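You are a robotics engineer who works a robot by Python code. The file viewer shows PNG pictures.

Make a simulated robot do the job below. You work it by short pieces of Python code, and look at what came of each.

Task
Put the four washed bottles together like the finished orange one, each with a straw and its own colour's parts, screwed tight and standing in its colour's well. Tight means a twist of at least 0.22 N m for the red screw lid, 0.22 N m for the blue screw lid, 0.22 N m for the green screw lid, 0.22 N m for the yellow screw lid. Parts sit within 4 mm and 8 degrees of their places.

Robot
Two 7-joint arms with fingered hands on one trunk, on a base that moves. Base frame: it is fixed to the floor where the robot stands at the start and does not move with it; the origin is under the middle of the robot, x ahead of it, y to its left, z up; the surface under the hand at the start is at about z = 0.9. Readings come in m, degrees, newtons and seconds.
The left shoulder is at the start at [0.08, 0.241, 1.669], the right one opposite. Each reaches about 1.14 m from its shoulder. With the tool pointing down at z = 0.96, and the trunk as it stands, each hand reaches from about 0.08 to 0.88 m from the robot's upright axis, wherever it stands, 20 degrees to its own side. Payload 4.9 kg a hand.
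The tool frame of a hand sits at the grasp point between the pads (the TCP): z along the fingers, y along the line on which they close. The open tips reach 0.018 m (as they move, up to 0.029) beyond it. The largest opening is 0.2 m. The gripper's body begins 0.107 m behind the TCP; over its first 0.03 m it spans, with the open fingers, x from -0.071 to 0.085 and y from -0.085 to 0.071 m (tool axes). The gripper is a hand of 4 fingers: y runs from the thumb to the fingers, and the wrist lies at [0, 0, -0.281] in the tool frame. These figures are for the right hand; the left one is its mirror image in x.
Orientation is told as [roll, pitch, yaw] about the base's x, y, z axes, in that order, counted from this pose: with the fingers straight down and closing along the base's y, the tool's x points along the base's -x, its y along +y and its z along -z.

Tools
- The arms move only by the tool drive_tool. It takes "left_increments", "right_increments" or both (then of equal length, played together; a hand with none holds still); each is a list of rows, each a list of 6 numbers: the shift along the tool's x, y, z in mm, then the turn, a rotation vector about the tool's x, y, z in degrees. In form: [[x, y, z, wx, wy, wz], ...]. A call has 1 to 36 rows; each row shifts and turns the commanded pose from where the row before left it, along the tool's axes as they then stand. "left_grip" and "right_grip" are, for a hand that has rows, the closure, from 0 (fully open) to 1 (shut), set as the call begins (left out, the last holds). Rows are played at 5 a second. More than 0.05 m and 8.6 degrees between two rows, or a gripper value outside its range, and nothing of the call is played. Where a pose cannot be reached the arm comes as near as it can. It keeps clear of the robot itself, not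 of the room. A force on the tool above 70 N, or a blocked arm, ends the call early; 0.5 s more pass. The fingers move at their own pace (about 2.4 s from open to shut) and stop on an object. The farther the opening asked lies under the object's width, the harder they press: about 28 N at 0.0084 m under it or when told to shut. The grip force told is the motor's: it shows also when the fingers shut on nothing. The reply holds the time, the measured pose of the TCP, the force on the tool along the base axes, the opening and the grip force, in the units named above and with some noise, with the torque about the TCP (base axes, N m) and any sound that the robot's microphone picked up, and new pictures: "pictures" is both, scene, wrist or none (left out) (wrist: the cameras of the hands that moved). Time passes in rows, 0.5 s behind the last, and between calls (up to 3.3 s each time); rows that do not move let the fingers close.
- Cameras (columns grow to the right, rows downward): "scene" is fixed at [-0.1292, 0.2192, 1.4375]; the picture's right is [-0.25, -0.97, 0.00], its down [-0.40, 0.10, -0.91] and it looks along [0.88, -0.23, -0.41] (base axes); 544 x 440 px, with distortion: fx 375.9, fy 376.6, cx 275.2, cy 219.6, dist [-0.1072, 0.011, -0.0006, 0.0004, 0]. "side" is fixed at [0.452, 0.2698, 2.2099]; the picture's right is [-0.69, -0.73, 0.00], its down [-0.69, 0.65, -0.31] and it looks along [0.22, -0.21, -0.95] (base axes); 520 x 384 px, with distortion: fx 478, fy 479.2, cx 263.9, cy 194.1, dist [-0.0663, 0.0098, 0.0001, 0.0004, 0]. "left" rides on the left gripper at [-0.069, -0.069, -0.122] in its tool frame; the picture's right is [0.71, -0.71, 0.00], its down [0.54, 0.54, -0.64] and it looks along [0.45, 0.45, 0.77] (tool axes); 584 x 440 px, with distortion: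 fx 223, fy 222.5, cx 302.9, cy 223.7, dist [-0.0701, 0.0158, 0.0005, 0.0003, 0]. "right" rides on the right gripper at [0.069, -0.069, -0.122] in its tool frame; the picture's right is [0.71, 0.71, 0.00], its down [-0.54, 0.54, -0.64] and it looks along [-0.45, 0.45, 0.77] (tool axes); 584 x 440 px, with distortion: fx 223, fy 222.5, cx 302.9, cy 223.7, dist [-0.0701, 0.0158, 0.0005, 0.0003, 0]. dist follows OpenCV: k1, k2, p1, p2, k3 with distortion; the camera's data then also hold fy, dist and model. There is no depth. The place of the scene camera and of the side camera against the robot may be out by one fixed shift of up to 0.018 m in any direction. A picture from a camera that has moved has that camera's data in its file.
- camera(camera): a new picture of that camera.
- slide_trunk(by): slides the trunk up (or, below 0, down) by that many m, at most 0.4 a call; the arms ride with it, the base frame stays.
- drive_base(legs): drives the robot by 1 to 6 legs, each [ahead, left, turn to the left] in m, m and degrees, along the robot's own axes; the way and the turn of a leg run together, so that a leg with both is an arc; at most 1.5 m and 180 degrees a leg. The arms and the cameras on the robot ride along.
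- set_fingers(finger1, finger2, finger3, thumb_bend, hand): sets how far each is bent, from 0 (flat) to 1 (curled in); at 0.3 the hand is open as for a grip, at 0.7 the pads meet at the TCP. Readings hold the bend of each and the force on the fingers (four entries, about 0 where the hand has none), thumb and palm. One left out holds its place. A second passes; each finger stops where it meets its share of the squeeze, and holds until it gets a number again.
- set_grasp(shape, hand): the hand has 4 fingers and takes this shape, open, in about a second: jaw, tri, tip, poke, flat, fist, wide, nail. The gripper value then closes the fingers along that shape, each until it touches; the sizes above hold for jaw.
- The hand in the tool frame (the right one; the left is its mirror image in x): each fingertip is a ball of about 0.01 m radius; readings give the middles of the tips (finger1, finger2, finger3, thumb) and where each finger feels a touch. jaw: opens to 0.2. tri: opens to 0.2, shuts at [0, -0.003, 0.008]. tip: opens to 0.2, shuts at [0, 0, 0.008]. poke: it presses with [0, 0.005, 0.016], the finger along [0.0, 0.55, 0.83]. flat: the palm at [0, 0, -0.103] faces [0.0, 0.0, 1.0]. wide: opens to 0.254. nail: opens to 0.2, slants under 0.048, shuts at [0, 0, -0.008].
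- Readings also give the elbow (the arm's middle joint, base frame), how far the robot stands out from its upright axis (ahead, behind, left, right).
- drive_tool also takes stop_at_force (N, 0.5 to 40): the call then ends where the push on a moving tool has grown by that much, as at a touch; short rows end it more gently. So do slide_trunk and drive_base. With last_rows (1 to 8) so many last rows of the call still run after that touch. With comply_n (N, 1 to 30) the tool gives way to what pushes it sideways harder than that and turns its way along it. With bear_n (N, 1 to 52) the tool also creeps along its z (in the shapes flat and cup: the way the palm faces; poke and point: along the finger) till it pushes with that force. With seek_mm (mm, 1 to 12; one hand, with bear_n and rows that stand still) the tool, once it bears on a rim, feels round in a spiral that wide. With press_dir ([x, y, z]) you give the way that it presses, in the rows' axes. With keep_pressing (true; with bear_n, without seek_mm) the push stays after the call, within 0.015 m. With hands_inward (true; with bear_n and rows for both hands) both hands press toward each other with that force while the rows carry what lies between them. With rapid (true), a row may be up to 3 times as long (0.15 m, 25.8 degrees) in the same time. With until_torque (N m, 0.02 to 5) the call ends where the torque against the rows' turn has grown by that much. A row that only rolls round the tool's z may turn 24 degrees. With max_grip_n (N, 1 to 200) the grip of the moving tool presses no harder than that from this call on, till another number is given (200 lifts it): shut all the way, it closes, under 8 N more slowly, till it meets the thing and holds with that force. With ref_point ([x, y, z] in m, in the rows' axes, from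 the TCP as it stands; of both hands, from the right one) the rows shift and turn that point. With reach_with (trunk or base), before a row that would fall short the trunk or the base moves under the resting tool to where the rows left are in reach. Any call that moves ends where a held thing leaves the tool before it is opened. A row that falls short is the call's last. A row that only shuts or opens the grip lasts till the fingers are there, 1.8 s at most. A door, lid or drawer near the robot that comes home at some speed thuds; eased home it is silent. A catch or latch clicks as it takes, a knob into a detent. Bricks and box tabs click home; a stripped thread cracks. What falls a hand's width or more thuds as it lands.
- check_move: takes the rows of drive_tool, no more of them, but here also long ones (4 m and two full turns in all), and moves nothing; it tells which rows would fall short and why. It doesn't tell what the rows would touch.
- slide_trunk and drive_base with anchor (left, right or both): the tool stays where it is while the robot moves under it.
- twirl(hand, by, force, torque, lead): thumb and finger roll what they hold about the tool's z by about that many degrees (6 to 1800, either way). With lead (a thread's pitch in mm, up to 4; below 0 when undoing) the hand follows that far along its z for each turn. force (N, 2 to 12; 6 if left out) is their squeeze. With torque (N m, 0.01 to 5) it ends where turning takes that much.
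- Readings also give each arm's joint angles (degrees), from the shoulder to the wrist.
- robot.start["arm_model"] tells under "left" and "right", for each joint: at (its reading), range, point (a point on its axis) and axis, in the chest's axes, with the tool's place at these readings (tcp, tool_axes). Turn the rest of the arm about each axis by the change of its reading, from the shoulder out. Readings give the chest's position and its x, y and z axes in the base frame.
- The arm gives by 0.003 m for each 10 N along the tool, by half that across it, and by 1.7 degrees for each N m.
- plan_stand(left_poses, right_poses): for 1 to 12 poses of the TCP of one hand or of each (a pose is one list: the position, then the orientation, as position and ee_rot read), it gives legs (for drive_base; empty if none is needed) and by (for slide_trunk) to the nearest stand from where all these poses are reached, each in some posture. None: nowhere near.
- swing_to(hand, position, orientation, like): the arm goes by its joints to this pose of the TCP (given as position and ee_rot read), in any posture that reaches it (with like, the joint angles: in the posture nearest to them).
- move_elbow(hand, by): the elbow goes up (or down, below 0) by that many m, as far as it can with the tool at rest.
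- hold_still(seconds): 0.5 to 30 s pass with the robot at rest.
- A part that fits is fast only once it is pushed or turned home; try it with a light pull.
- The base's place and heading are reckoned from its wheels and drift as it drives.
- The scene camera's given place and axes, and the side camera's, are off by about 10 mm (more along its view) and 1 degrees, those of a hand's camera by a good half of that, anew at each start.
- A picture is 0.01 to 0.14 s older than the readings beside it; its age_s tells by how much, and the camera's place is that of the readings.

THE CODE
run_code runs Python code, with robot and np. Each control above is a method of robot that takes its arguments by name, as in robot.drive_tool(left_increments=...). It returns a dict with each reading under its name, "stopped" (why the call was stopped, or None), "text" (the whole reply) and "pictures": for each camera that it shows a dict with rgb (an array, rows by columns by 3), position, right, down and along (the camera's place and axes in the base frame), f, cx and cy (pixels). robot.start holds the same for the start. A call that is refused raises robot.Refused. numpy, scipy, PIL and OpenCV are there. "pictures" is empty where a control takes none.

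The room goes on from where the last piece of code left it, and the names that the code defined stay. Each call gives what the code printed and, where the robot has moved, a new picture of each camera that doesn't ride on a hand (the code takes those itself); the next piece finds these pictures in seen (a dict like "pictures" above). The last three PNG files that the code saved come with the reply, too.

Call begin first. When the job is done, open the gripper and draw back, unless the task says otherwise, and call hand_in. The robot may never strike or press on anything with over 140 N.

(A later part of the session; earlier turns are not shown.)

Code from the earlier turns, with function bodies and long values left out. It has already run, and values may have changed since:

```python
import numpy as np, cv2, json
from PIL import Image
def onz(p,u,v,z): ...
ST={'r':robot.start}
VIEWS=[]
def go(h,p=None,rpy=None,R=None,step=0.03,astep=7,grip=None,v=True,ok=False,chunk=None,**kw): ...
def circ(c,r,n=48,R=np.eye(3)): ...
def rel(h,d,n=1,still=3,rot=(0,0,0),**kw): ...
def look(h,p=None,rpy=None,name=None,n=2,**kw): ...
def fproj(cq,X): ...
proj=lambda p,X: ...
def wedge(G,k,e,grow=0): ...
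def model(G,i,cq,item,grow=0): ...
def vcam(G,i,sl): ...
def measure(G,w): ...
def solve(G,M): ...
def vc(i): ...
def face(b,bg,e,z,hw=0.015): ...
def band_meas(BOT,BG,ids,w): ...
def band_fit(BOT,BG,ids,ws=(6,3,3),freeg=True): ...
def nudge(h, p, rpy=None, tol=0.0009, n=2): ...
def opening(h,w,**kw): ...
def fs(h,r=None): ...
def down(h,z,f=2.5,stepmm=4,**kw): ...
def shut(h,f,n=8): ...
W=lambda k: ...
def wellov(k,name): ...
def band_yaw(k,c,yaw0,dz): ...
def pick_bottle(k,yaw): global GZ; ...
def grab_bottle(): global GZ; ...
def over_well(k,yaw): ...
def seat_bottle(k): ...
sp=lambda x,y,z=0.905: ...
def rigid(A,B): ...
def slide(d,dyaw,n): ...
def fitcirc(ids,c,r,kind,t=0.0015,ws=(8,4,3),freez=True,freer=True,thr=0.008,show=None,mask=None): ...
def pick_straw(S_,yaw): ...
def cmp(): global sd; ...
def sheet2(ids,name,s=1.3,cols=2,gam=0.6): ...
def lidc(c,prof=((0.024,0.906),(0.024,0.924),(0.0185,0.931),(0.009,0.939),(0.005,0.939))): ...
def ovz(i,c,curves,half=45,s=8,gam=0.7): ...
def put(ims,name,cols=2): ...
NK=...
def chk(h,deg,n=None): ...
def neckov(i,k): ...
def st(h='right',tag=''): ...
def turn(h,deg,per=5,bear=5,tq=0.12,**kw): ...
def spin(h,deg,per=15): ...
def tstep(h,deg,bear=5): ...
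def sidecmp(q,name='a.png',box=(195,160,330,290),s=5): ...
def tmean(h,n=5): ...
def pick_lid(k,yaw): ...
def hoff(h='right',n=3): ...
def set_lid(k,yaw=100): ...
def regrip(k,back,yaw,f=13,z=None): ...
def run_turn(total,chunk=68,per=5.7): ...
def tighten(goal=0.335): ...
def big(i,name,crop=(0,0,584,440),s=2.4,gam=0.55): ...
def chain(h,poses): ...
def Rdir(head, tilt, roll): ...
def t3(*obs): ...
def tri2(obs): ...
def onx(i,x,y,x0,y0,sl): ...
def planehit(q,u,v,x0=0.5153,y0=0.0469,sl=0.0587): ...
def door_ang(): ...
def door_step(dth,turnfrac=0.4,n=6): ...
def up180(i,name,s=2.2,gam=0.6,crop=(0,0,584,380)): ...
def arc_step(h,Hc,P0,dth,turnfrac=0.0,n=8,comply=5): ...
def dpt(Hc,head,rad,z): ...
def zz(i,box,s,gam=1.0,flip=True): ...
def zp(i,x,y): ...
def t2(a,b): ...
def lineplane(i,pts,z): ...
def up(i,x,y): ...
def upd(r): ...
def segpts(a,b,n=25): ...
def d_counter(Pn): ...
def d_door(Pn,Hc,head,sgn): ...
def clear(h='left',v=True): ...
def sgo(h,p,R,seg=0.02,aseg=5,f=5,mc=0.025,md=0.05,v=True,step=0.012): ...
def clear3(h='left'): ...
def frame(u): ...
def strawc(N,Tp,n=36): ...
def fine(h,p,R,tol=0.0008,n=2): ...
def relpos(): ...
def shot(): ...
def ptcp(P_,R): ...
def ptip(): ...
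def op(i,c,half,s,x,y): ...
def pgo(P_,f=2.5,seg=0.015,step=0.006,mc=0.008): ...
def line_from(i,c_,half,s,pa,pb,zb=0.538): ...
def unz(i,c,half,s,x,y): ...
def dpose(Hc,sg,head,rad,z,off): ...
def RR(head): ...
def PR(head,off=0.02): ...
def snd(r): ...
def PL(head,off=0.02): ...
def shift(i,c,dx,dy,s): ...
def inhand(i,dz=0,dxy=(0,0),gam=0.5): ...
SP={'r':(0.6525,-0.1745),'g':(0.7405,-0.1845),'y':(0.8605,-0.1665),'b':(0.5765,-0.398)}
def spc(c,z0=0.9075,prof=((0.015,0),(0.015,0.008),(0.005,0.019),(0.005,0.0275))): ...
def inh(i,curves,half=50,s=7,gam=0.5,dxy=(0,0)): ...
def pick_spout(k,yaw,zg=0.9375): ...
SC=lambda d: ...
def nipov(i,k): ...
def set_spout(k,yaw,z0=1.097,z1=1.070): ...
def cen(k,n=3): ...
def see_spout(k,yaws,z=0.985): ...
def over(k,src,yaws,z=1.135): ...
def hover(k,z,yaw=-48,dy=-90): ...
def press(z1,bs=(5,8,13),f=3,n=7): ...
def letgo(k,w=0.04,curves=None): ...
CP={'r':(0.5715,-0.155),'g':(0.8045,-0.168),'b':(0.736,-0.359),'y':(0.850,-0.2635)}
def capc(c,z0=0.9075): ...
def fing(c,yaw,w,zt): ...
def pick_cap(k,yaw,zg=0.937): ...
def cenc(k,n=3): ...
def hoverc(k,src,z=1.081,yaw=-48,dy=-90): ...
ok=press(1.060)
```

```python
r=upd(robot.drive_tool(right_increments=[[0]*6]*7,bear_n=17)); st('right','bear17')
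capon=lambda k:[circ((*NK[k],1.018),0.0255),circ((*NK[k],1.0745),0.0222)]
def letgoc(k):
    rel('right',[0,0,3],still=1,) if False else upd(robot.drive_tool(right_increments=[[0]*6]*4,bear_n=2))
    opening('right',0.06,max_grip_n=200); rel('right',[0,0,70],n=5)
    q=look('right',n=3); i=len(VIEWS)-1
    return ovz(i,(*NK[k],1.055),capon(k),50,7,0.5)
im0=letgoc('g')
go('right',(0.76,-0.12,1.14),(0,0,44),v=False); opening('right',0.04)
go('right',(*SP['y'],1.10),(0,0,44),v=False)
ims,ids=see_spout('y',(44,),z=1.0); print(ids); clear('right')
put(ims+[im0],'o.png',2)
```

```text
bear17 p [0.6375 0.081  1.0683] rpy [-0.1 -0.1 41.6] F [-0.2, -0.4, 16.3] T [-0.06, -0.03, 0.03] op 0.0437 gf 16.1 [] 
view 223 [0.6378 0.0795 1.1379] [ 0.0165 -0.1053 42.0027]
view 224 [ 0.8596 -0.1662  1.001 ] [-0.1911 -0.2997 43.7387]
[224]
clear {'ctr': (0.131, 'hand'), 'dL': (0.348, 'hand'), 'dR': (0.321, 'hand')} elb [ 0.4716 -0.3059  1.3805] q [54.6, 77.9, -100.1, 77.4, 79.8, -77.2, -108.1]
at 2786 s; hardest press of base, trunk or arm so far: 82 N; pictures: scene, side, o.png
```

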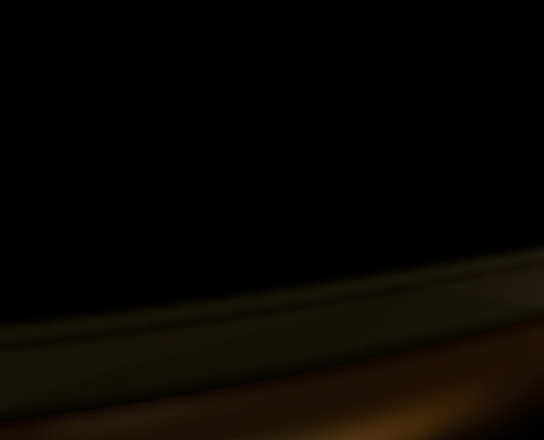

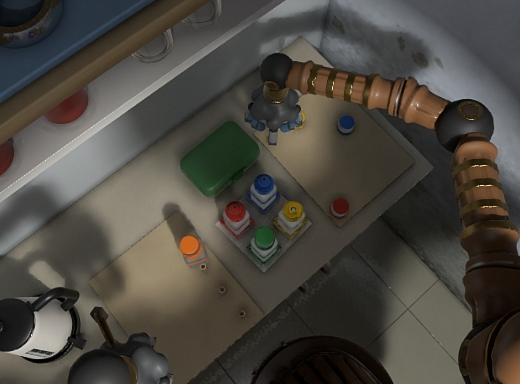

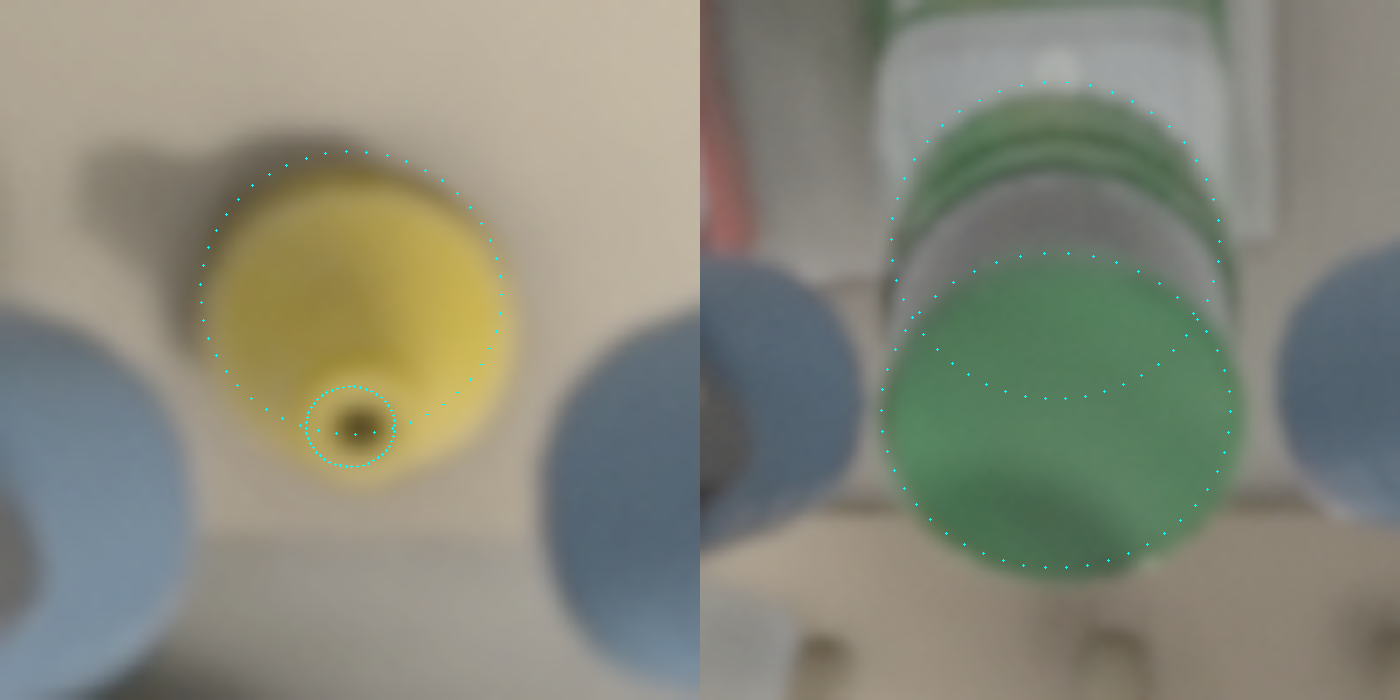

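```python
a=unz(224,(*SP['y'],0.92),35,10,359,429); T=onz(a[0],a[1],a[2],0.9337); print(T); SP['y']=tuple(T[:2])
zg=pick_spout('y',44); rel('right',[0,0,30],n=5); fs('right')
assert 0.011<ST['r']['right_opening']<0.019
go('right',(*SP['y'],1.06),(0,0,44),v=False)
ids=over('y',(0.78,-0.17),(42,-48)); print(ids)
```

```text
[ 0.8598 -0.1656  0.9337]
at [ 0.8592 -0.1656  0.9697] err mm [0.6 0.  0.3] rot [-0.2  0.4 43.8]
down p [ 0.8589 -0.1671  0.9352] rpy [-0.1  0.4 43.8] F [-0.1, 0.4, 0.7] T [0.0, 0.0, 0.01] op 0.0328 gf 0.1 [] 
err [ 0.1 -2.3 -1.8]
right pos [0.8597, -0.1632, 0.9391] open 0.013 gf 8.6 ff [6.8, 7.3, 6.9, 0.0, 7.5, 0.0] F [-0.06, 0.02, -0.31] T [-0.02, 0.02, 0.02] ['right_touch: [[0.0092, -0.0002, 0.011], [-0.0001, 0.0092, 0.0115], [-0.0087, 0.0002, 0.0112], [-0.0006, -0.0094, 0.0105]]'] None
right pos [0.8585, -0.1643, 0.9672] open 0.0123 gf 9.0 ff [6.7, 7.2, 7.6, 0.0, 7.4, 0.0] F [0.08, 0.08, 0.45] T [0.01, 0.0, -0.02] ['right_touch: [[0.009, 0.0009, 0.0109], [0.0, 0.0106, 0.0111], [-0.0088, -0.0003, 0.0115], [0.0001, -0.0097, 0.011]]'] None
view 225 [ 0.6393 -0.0241  1.1361] [ 0.1675  0.3102 42.1227]
view 226 [ 0.6412 -0.0247  1.1361] [  0.2337  -0.015  -48.0892]
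right pos [0.6413, -0.024, 1.1358] open 0.0129 gf 8.7 ff [6.7, 7.4, 6.4, 0.0, 7.7, 0.1] F [-0.13, -0.26, 0.04] T [0.0, -0.02, 0.0] ['right_touch: [[0.0091, -0.0006, 0.0111], [0.0008, 0.0102, 0.0108], [-0.0087, 0.0006, 0.0108], [0.0, -0.0098, 0.0111]]'] None
[225, 226]
at 2815 s; hardest press of base, trunk or arm so far: 82 N; pictures: scene, side, o.png
```

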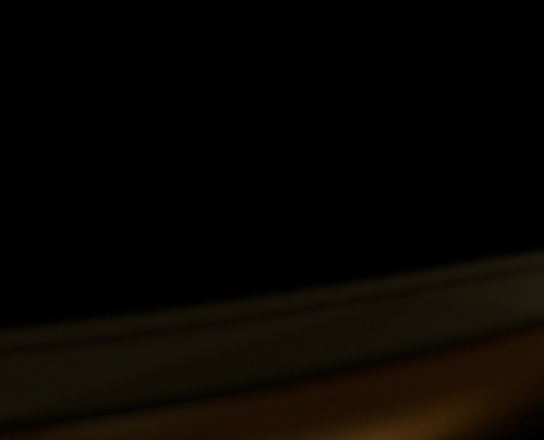

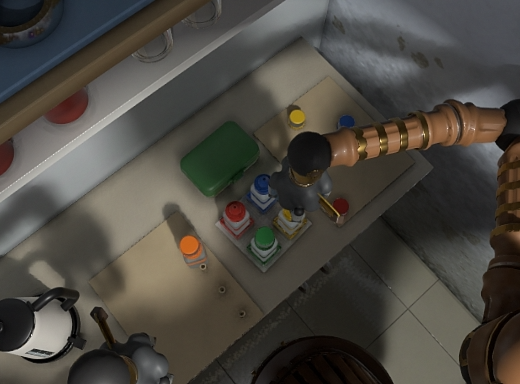

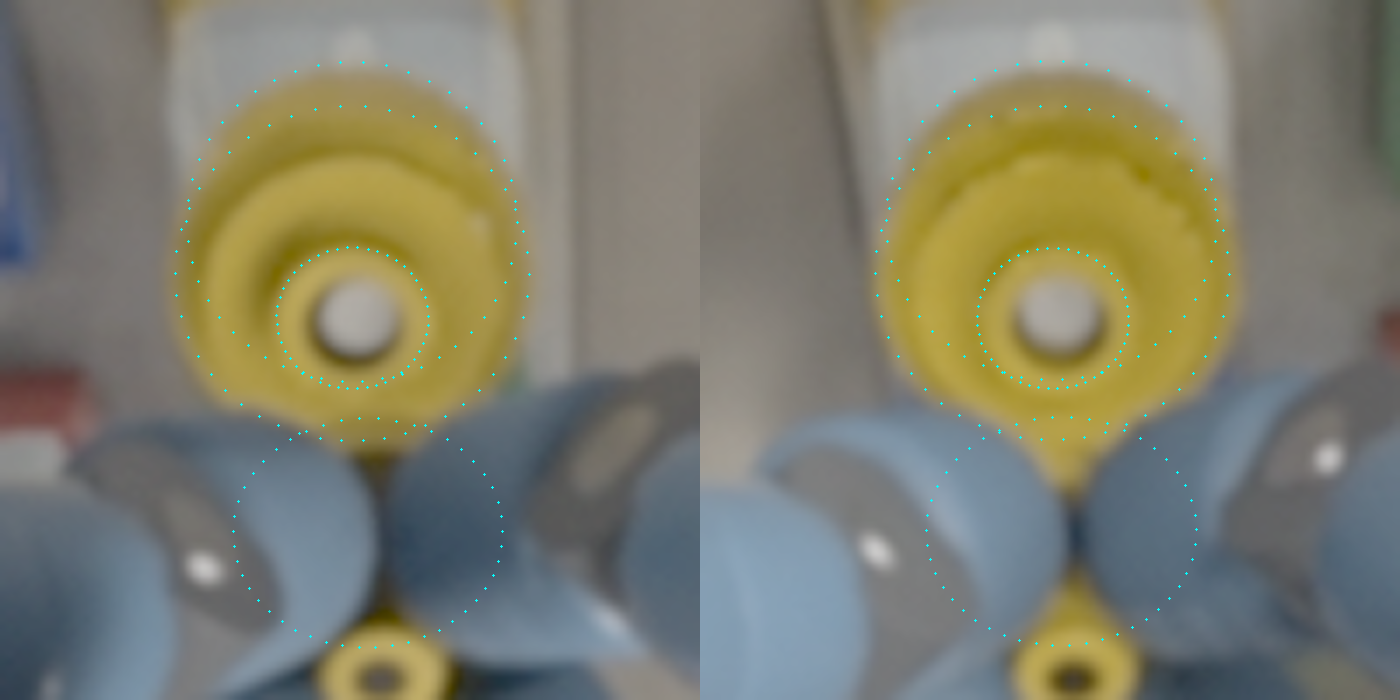

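```python
c0=(*NK['y'],1.06)
T=tri2([unz(225,c0,50,7,356,317),unz(226,c0,50,7,359,315)]); print(T); NK['y']=T[:2].copy()
hover('y',1.089)
```

```text
[ 0.6408 -0.0244  1.0482]
off [0.4 0.3 0. ]
at [ 0.6404 -0.0241  1.0882] err mm [ 0.4 -0.8  0.8] rot [  0.    0.4 -48.1]
view 227 [ 0.6403 -0.0242  1.089 ] [  0.0065   0.4236 -48.1293]
view 228 [ 0.6395 -0.0245  1.0878] [ 0.518   0.2473 41.9299]
right pos [0.6392, -0.0243, 1.0876] open 0.0117 gf 5.0 ff [1.9, 1.7, 2.4, 0.0, 2.5, 0.0] F [-0.17, -0.37, -0.05] T [-0.02, -0.03, -0.01] ['right_touch: [[0.0055, -0.0001, 0.0103], [0.0003, 0.0046, 0.0099], [-0.0044, -0.0006, 0.0097], [-0.0013, -0.005, 0.0095]]'] None
at 2825 s; hardest press of base, trunk or arm so far: 82 N; pictures: scene, side, o.png
```

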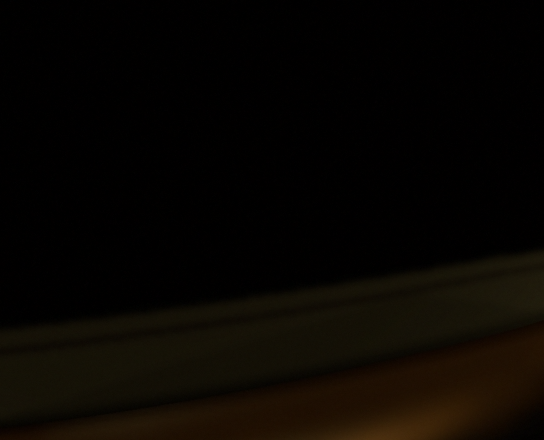

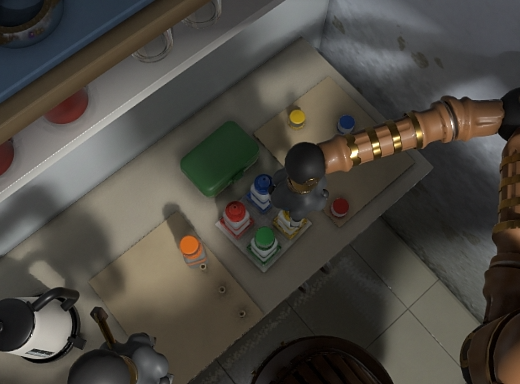

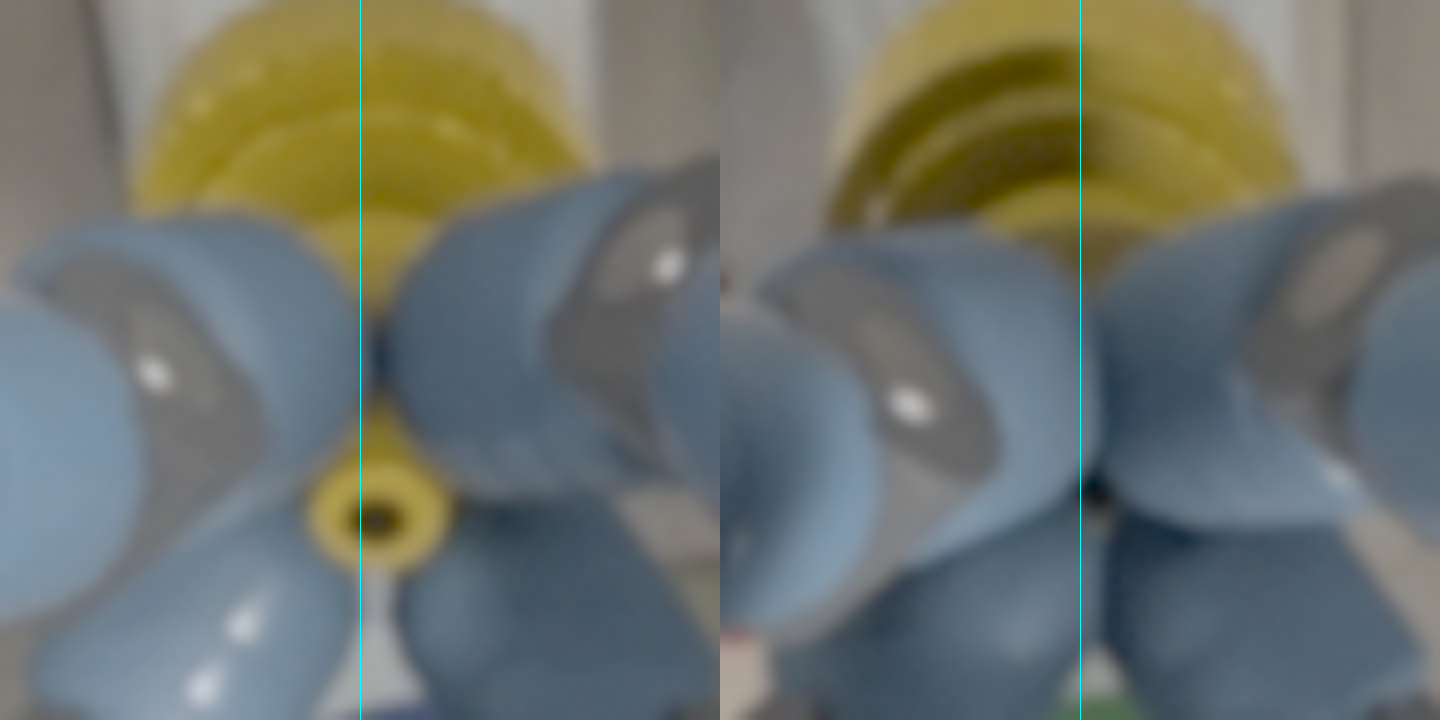

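```python
q=look('right',n=4); i=len(VIEWS)-1; fs('right'); print(ST['r']['right_fingertips'])
t=q['tcp']
im=ovz(i,t+np.array([0,0,-0.03]),[circ((*NK['y'],1.038),0.0255),circ((*NK['y'],1.0445),0.0205),circ((*NK['y'],1.050),0.015)],55,8,0.5)
Image.fromarray(im).save('o.png')
ql=look('left',n=3); il=len(VIEWS)-1; big(il,'l.png',s=2)
```

```text
view 229 [ 0.6395 -0.0246  1.0878] [ 0.5213  0.2507 41.9277]
right pos [0.6392, -0.0243, 1.0876] open 0.0114 gf 4.9 ff [1.7, 1.4, 2.6, 0.1, 2.1, 0.0] F [0.26, -0.23, -0.25] T [0.0, 0.0, -0.01] ['right_touch: [[0.0053, -0.0006, 0.0097], [-0.0004, 0.0065, 0.0098], [-0.0049, 0.0001, 0.0099], [-0.0011, -0.0057, 0.0105]]'] None
[[0.0141, 0.0003, 0.0071], [0.0012, 0.0131, 0.0073], [-0.0116, 0.0001, 0.0052], [0.0003, -0.0135, 0.0067]]
view 230 [0.5803 0.4577 1.2481] [-0.1942 -0.0545 30.5197]
at 2827 s; hardest press of base, trunk or arm so far: 82 N; pictures: scene, side, o.png, l.png
```

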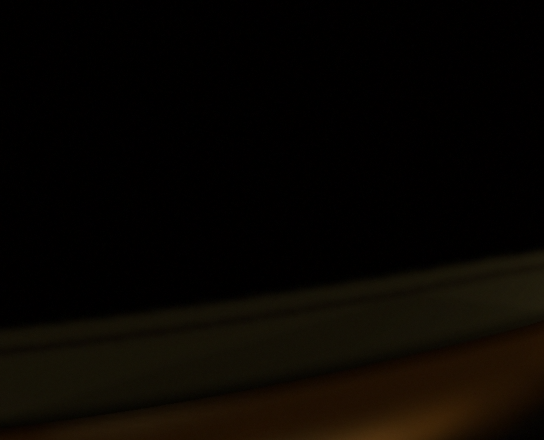

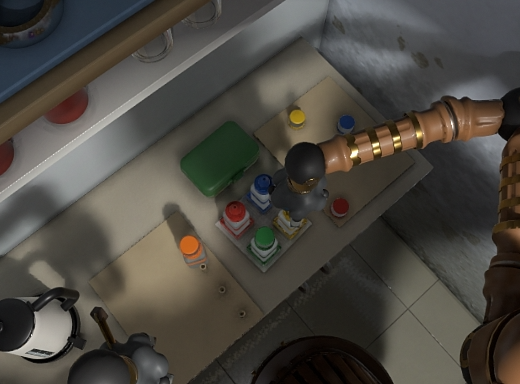

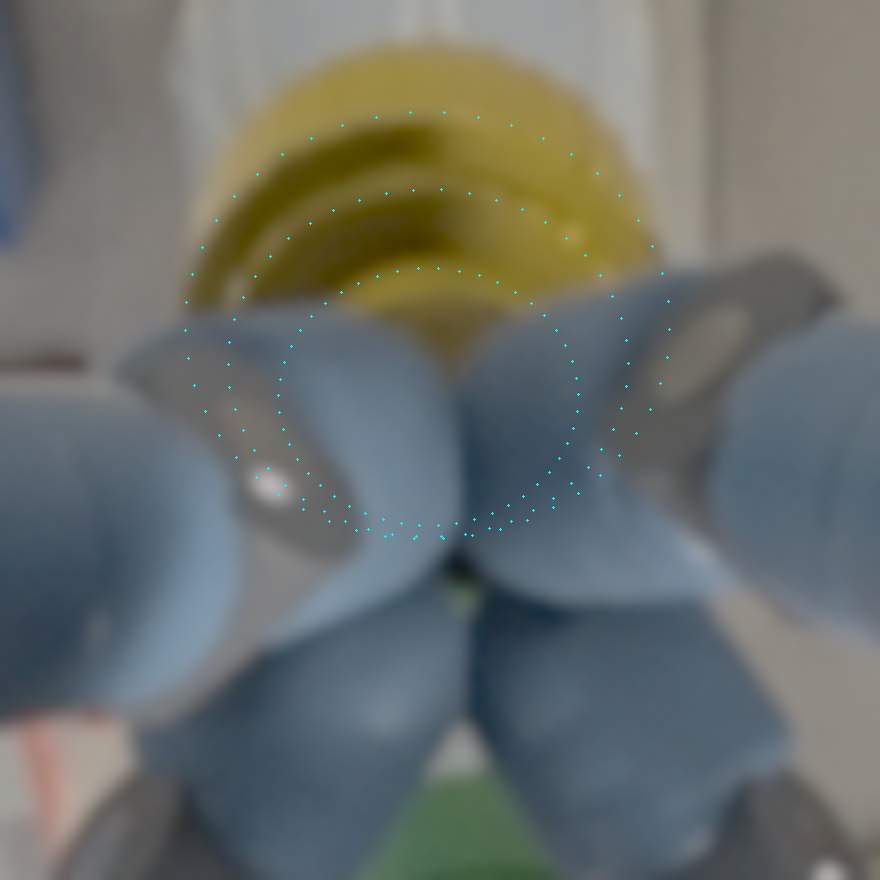

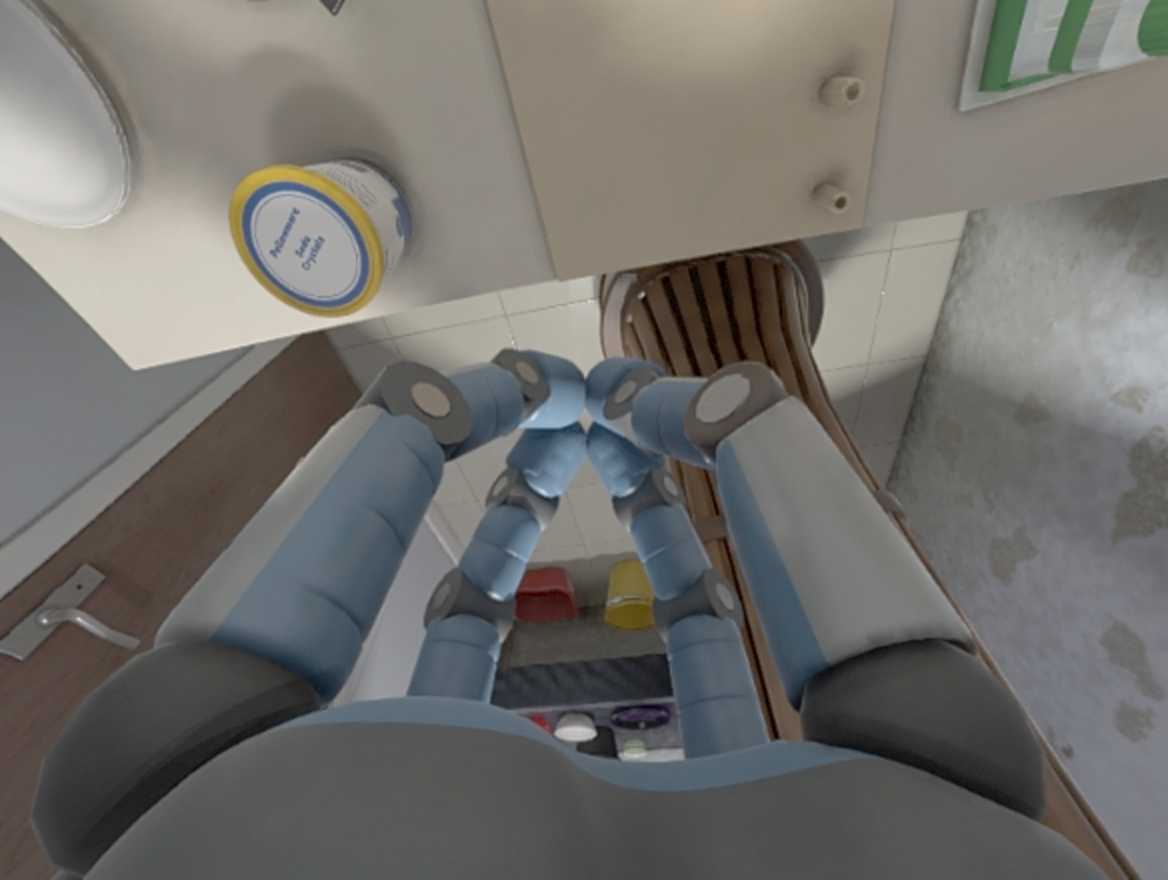

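```python
rel('right',[2.6,0,0],n=3,still=2); fs('right')
q=look('right',n=4); i=len(VIEWS)-1; t=q['tcp']
im=ovz(i,t+np.array([0,0,-0.03]),[circ((*NK['y'],1.038),0.0255),circ((*NK['y'],1.0445),0.0205),circ((*NK['y'],1.050),0.015)],55,8,0.5)
Image.fromarray(im).save('o.png')
```

```text
right pos [0.6414, -0.0256, 1.0883] open 0.012 gf 4.3 ff [2.1, 1.6, 2.7, 0.1, 2.3, 0.1] F [0.43, -0.43, -0.22] T [0.0, 0.03, 0.02] ['right_touch: [[0.0071, 0.0008, 0.0099], [0.001, 0.0059, 0.0096], [-0.0048, -0.0009, 0.0099], [-0.0012, -0.0061, 0.009]]'] None
view 231 [ 0.6422 -0.0249  1.0883] [ 0.4157  0.2251 41.9105]
at 2829 s; hardest press of base, trunk or arm so far: 82 N; pictures: scene, side, o.png
```

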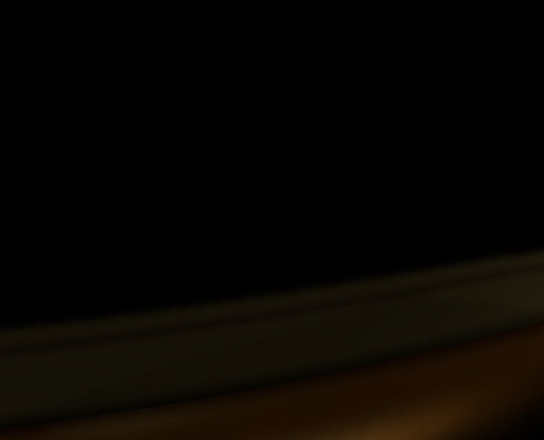

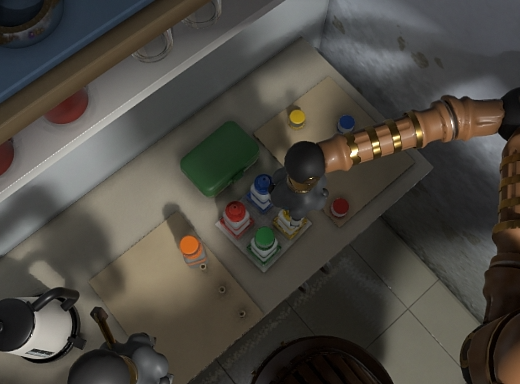

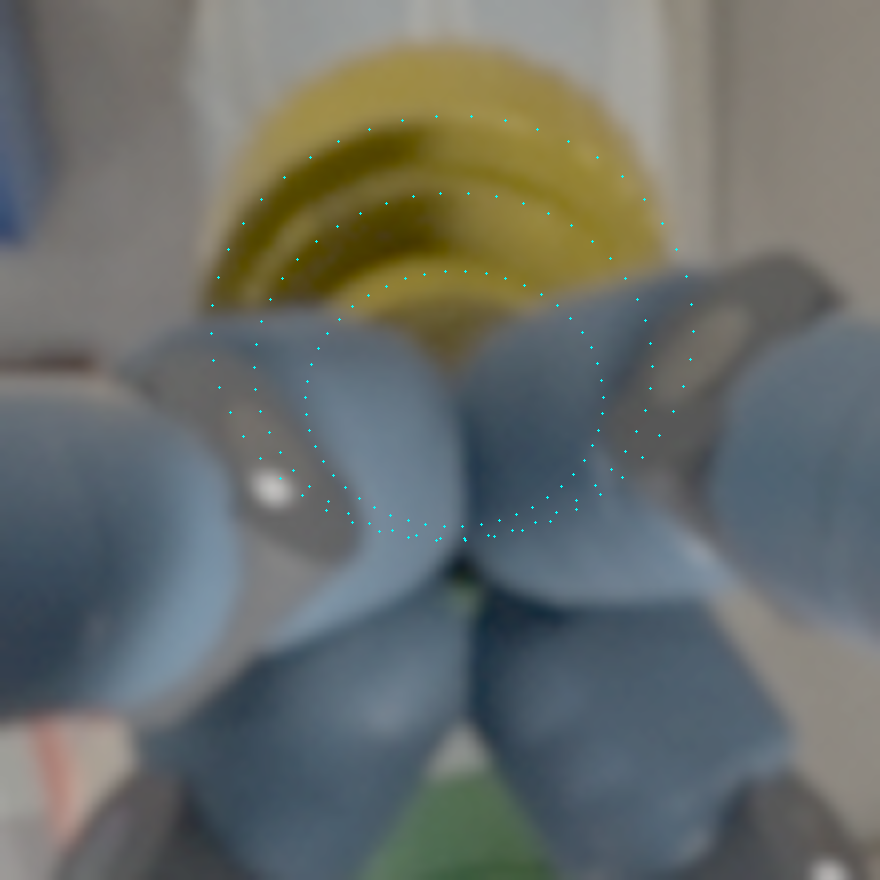

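```python
got=False
for b in (3,5,8):
    r=upd(robot.drive_tool(right_increments=[[0]*6]*8,bear_n=b)); st('right','bear%d'%b); got|=bool(snd(r))
fs('right'); print(got)
q=look('right',n=4); i=len(VIEWS)-1; t=q['tcp']
im=ovz(i,t+np.array([0,0,-0.03]),[circ((*NK['y'],1.038),0.0255),circ((*NK['y'],1.0445),0.015)],55,8,0.5)
Image.fromarray(im).save('o.png')
```

```text
bear3 p [ 0.6429 -0.0235  1.0841] rpy [ 0.4  0.1 41.9] F [0.5, 0.0, 3.1] T [-0.02, -0.01, -0.02] op 0.0124 gf 5.7 ['heard: snap'] 
bear5 p [ 0.6429 -0.0234  1.0838] rpy [ 0.4  0.1 41.9] F [-0.2, 0.5, 4.2] T [-0.02, 0.0, -0.01] op 0.0125 gf 5.4 [] 
bear8 p [ 0.6429 -0.0235  1.083 ] rpy [ 0.4  0.1 41.9] F [0.5, 0.1, 7.8] T [0.0, -0.03, 0.02] op 0.0126 gf 5.4 [] 
right pos [0.6429, -0.0235, 1.083] open 0.0126 gf 5.4 ff [4.9, 3.1, 3.3, 0.1, 3.8, 0.1] F [0.34, -0.32, 6.9] T [0.0, -0.03, 0.02] ['right_touch: [[0.0055, -0.0009, 0.0087], [0.0, 0.0061, 0.0091], [-0.0044, -0.0001, 0.0094], [-0.0002, -0.0049, 0.0096]]'] None
True
view 232 [ 0.6429 -0.0245  1.0843] [ 0.3985  0.1721 41.863 ]
at 2836 s; hardest press of base, trunk or arm so far: 82 N; pictures: scene, side, o.png
```

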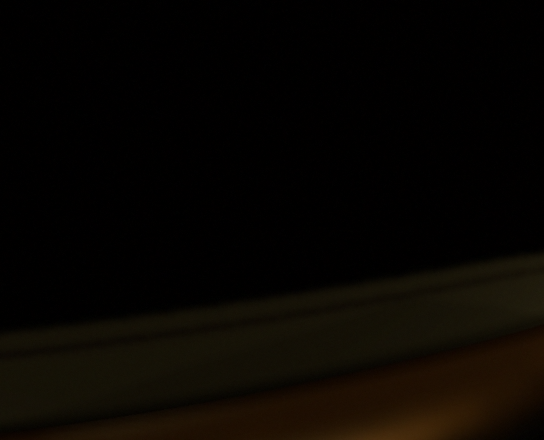

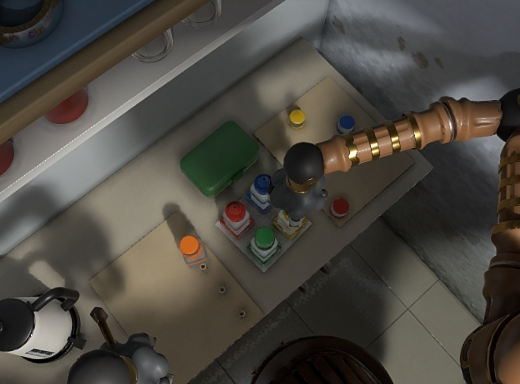

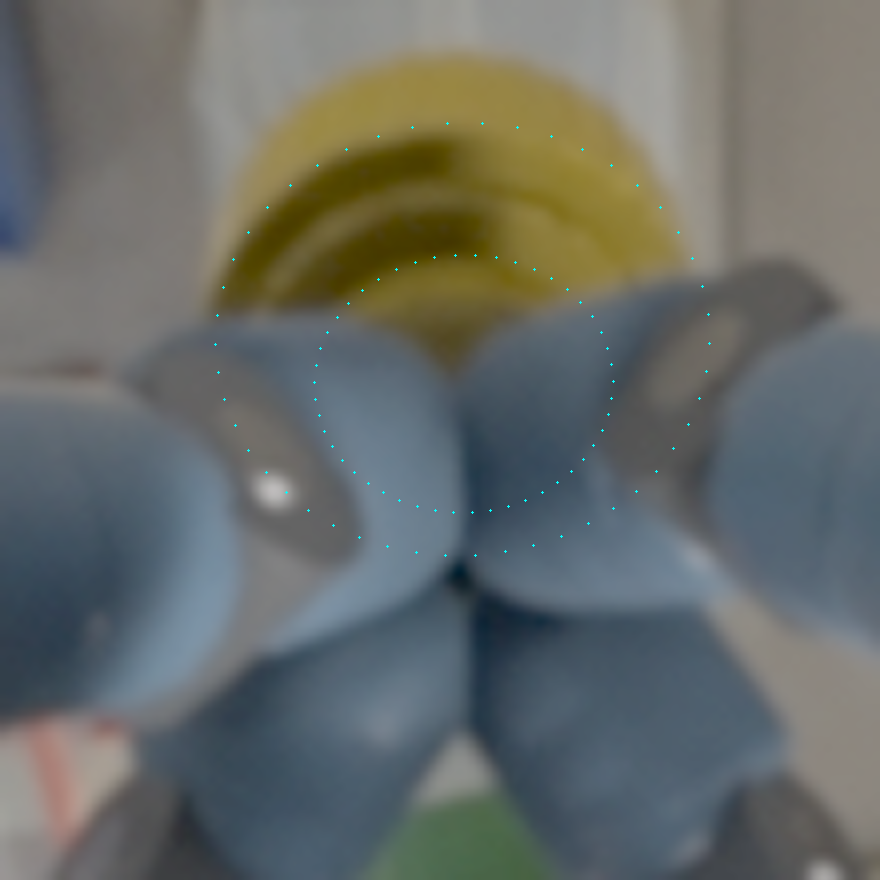

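```python
r=upd(robot.drive_tool(right_increments=[[0]*6]*7,bear_n=12)); st('right','bear12')
NK['y']=np.array([0.6414,-0.0244])
im0=letgo('y')
opening('right',0.06)
go('right',(*CP['r'],1.15),(0,0,42),v=False)
def see_cap(k,yaw,z=1.0):
    q=look('right',(*CP[k],z),(0,0,yaw),n=3); i=len(VIEWS)-1
    return ovz(i,(*CP[k],0.93),capc(CP[k]),50,7,0.5),i
im,i=see_cap('r',42); print(i); put([im,im0],'o.png',2); clear('right')
```

```text
bear12 p [ 0.6429 -0.0238  1.0825] rpy [ 0.3  0.1 41.9] F [-0.4, 0.0, 11.6] T [-0.01, 0.01, -0.01] op 0.0126 gf 5.5 [] 
view 233 [ 0.6423 -0.0249  1.1407] [ 0.4601  0.177  41.9068]
view 234 [ 0.5721 -0.1518  0.9993] [ 0.2339 -0.2636 42.3123]
234
clear {'ctr': (0.13, 'hand'), 'dL': (0.214, 'hand'), 'dR': (0.175, 'hand')} elb [ 0.2627 -0.4112  1.4033] q [85.1, 81.3, -114.7, 125.3, 68.0, -75.2, -86.8]
at 2852 s; hardest press of base, trunk or arm so far: 82 N; pictures: scene, side, o.png
```

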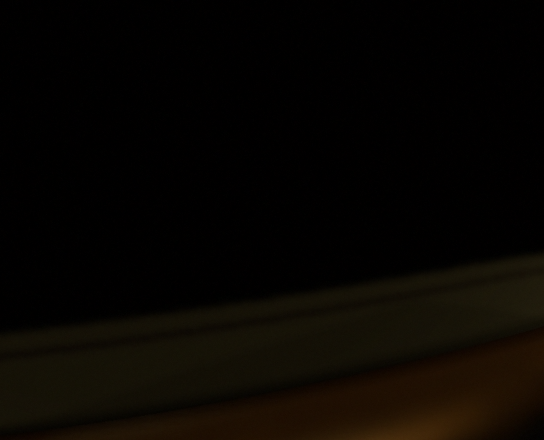

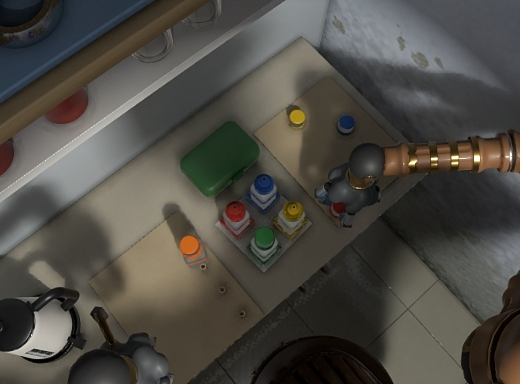

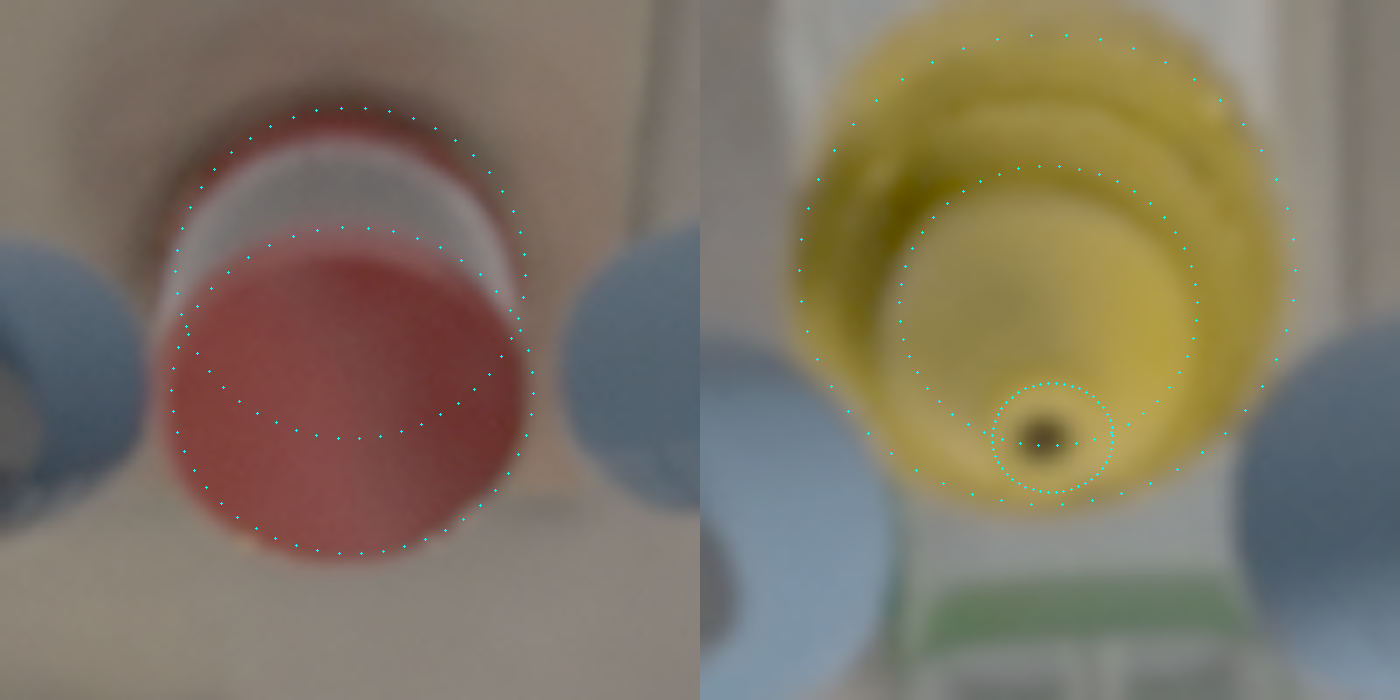

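```python
NK['y']=np.array([0.642,-0.0244])
CP['r']=tuple(shift(234,(*CP['r'],0.9425),-10,6,7)); print(CP['r'])
zg=pick_cap('r',42); print(zg); assert 0.040<ST['r']['right_opening']<0.047
upd(robot.drive_tool(right_increments=[[0]*6]*3,max_grip_n=15))
hoverc('r',CP['r'])
```

```text
(np.float64(0.5727725515892524), np.float64(-0.15424674088325263))
at [ 0.5719 -0.155   0.9789] err mm [ 0.9  0.8 -0.9] rot [-0.4 -0.  41.9]
down p [ 0.5747 -0.154   0.9356] rpy [-0.5  0.  41.8] F [0.0, 0.4, 0.7] T [0.03, 0.03, 0.02] op 0.0567 gf 0.1 [] 
err [ 1.4 -1.2  0.8]
right pos [0.5713, -0.1533, 0.9367] open 0.0443 gf 10.2 ff [8.4, 8.7, 8.0, 0.0, 8.7, 0.0] F [-0.23, -0.03, 0.18] T [-0.02, 0.0, 0.03] ['right_touch: [[0.0227, 0.0013, 0.008], [-0.001, 0.0224, 0.0081], [-0.0242, -0.0018, 0.0082], [0.0005, -0.0252, 0.0077]]'] None
right pos [0.5712, -0.1541, 0.9782] open 0.0443 gf 9.9 ff [8.6, 8.1, 7.8, 0.0, 9.2, 0.1] F [-0.27, 0.3, -0.17] T [0.01, 0.02, -0.01] ['right_touch: [[0.0223, -0.0005, 0.0079], [-0.0005, 0.022, 0.0081], [-0.0238, -0.0022, 0.008], [0.0017, -0.0247, 0.0079]]'] None
0.9367
off [-0.2 -0.7  0. ]
at [0.7408 0.0828 1.1133] err mm [ 1.9  0.6 -1.3] rot [ -0.2  -0.1 -48.3]
Traceback (most recent call last):
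  File "code278", line 5, in <module>
    hoverc('r',CP['r'])
    ~~~~~~^^^^^^^^^^^^^
  File "code267", line 10, in hoverc
    r=down(h,z,f=2.5,stepmm=3); assert not r['stopped']
                                       ^^^^^^^^^^^^^^^^
AssertionError
at 2885 s; hardest press of base, trunk or arm so far: 82 N; pictures: scene, side
```

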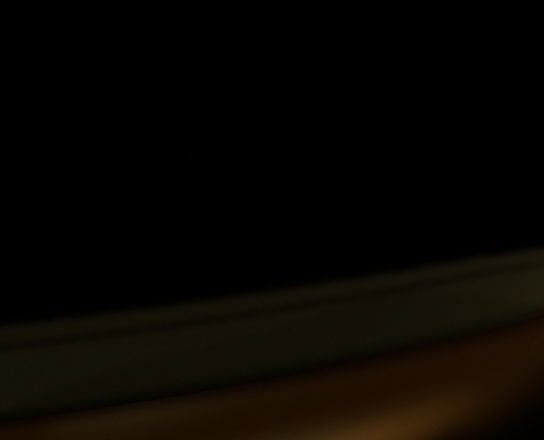

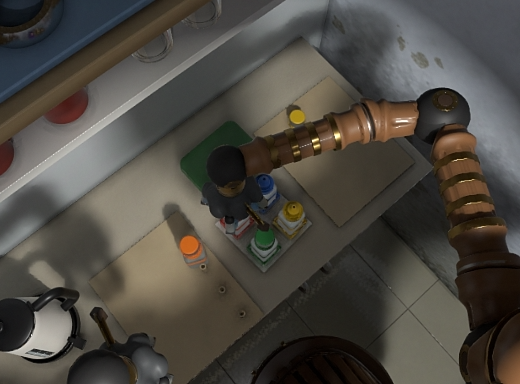

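```python
st('right'); fs('right'); im=cenc('r'); i=len(VIEWS)-1
Image.fromarray(im).save('o.png'); Image.fromarray(inh(i,[(0.0245,zg-0.9075),(0.0222,zg-0.9425)],70,6)).save('o2.png')
```

```text
p [0.7404 0.0851 1.0833] rpy [ -0.2  -0.1 -48.3] F [0.2, -0.2, 0.4] T [-0.01, -0.03, 0.03] op 0.044 gf 15.0 [] stopped in row 11 (right hand): the force on the tool changed by as much as was asked; the commanded pose now 
right pos [0.7404, 0.0851, 1.0833] open 0.044 gf 15.0 ff [12.6, 13.1, 10.4, 0.0, 12.9, 0.0] F [0.2, -0.2, 0.4] T [-0.01, -0.03, 0.03] ['right_touch: [[0.0217, 0.0006, 0.0065], [0.0002, 0.0223, 0.0069], [-0.0234, 0.0001, 0.0069], [0.0007, -0.0243, 0.0072]]'] stopped in row 11 (right hand): the force on the tool changed by as much as was asked; the commanded pose now lies on the row's line, as far along as the tool got
view 235 [0.7412 0.0843 1.0839] [ -0.3606  -0.1869 -48.3493]
at 2886 s; hardest press of base, trunk or arm so far: 82 N; pictures: scene, side, o.png, o2.png
```

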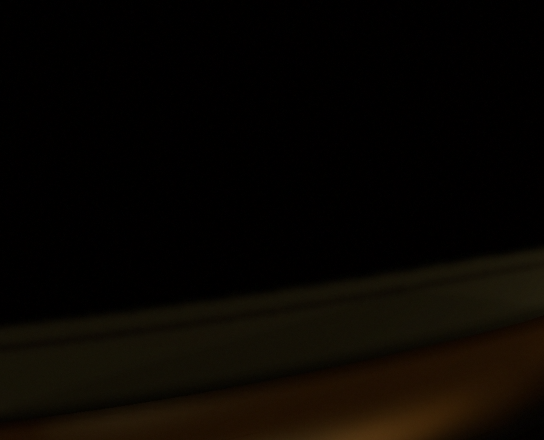

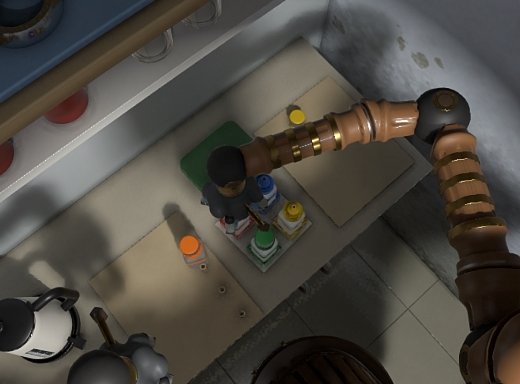

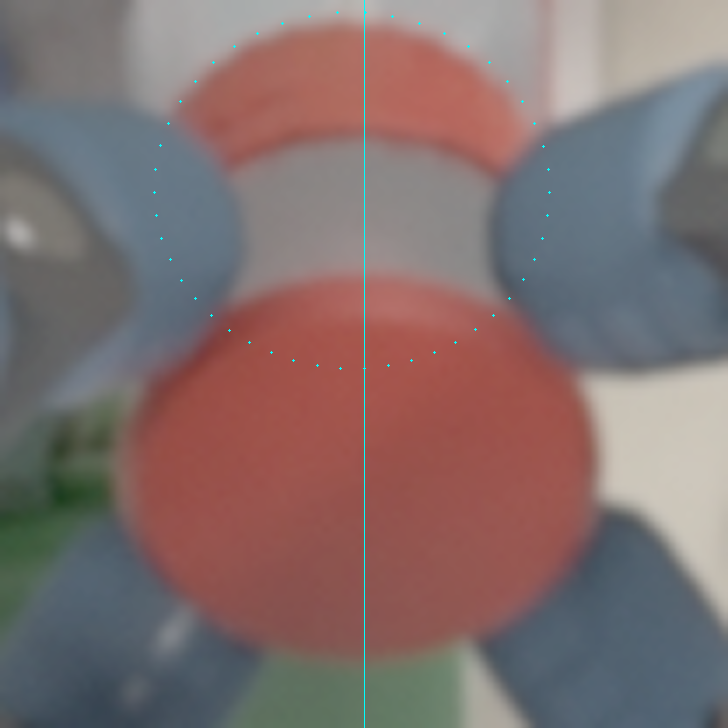

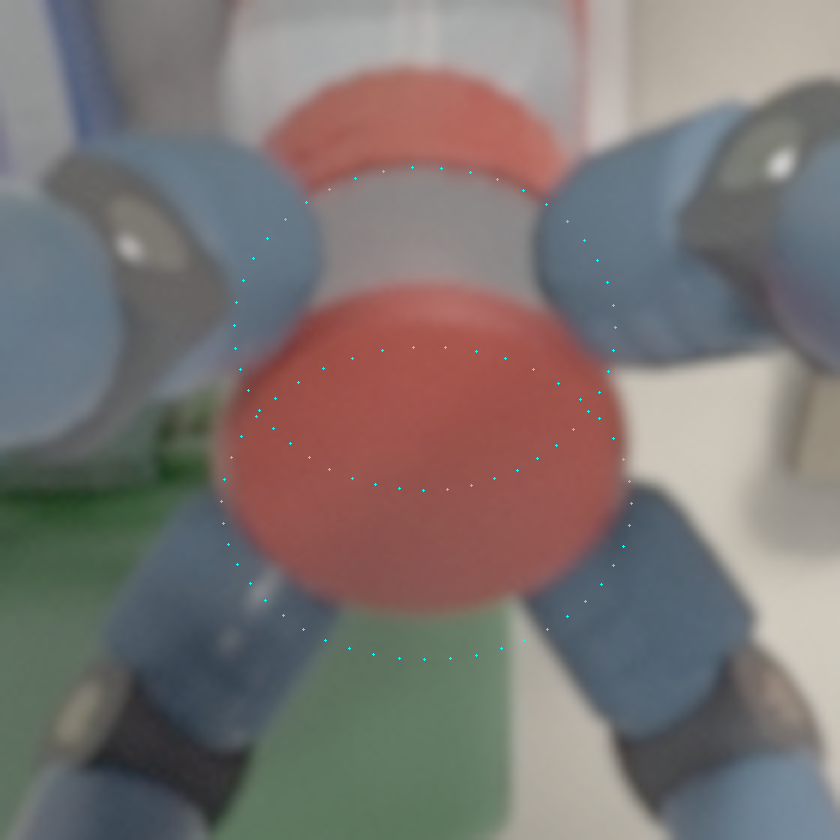

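```python
rel('right',[0,0,2],still=1); rel('right',[1.8,-1.0,0],still=2); st('right')
def pressc(z1):
    r=down('right',z1,f=3,stepmm=1.5); st('right','touch'); got=bool(snd(r))
    for b in (5,8,12,15):
        r=upd(robot.drive_tool(right_increments=[[0]*6]*7,bear_n=b)); st('right','bear%d'%b); got|=bool(snd(r))
        T=np.mean([r['right_wrist_torque']]+[upd(robot.hold_still(seconds=0.5))['right_wrist_torque'] for _ in range(2)],0); Fz=ST['r']['right_mean force'][2]
        off=np.array([-T[1],T[0]])/max(Fz,1); print('   contact offset mm',np.round(off*1000,1),'Fz',Fz,snd(ST['r']))
        if got or (b>=8 and np.linalg.norm(off)>0.013): break
    fs('right'); return got
ok=pressc(1.066); put([cenc('r')],'o.png',1); print(ok)
```

```text
p [0.7419 0.084  1.0858] rpy [ -0.2  -0.1 -48.3] F [-0.7, 0.7, 0.3] T [0.0, 0.01, -0.01] op 0.044 gf 15.2 [] 
touch p [0.7427 0.0849 1.0791] rpy [ -0.2  -0.1 -48.3] F [0.1, -0.5, 0.1] T [0.03, -0.04, 0.03] op 0.044 gf 15.3 [] stopped in row 7 (right hand): the force on the tool changed by as much as was asked; the commanded pose now l
bear5 p [0.7428 0.0834 1.0796] rpy [  0.1  -0.2 -48. ] F [0.8, -1.2, 4.9] T [0.08, -0.06, 0.0] op 0.0439 gf 14.9 [] 
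   contact offset mm [14.  15.4] Fz 4.75 []
bear8 p [0.7426 0.0837 1.0795] rpy [  0.1  -0.3 -48. ] F [0.4, -1.0, 7.1] T [0.01, -0.11, 0.0] op 0.0438 gf 14.4 [] 
   contact offset mm [10.7  1.8] Fz 7.45 []
bear12 p [0.7433 0.0834 1.0792] rpy [  0.1  -0.3 -48. ] F [-0.6, -0.6, 11.6] T [0.04, -0.05, 0.03] op 0.0441 gf 14.8 ['heard: snap'] 
   contact offset mm [2.2 3.1] Fz 11.86 []
right pos [0.7433, 0.0834, 1.0792] open 0.0441 gf 15.1 ff [14.0, 14.6, 12.7, 0.0, 14.3, 0.1] F [0.22, -1.2, 11.86] T [0.02, -0.01, 0.01] ['right_touch: [[0.022, -0.0003, 0.007], [0.0005, 0.0222, 0.007], [-0.0226, 0.0, 0.0064], [0.0005, -0.0241, 0.0065]]'] None
view 236 [0.742  0.0824 1.0798] [ -0.0233  -0.2595 -48.078 ]
True
at 2898 s; hardest press of base, trunk or arm so far: 82 N; pictures: scene, side, o.png
```

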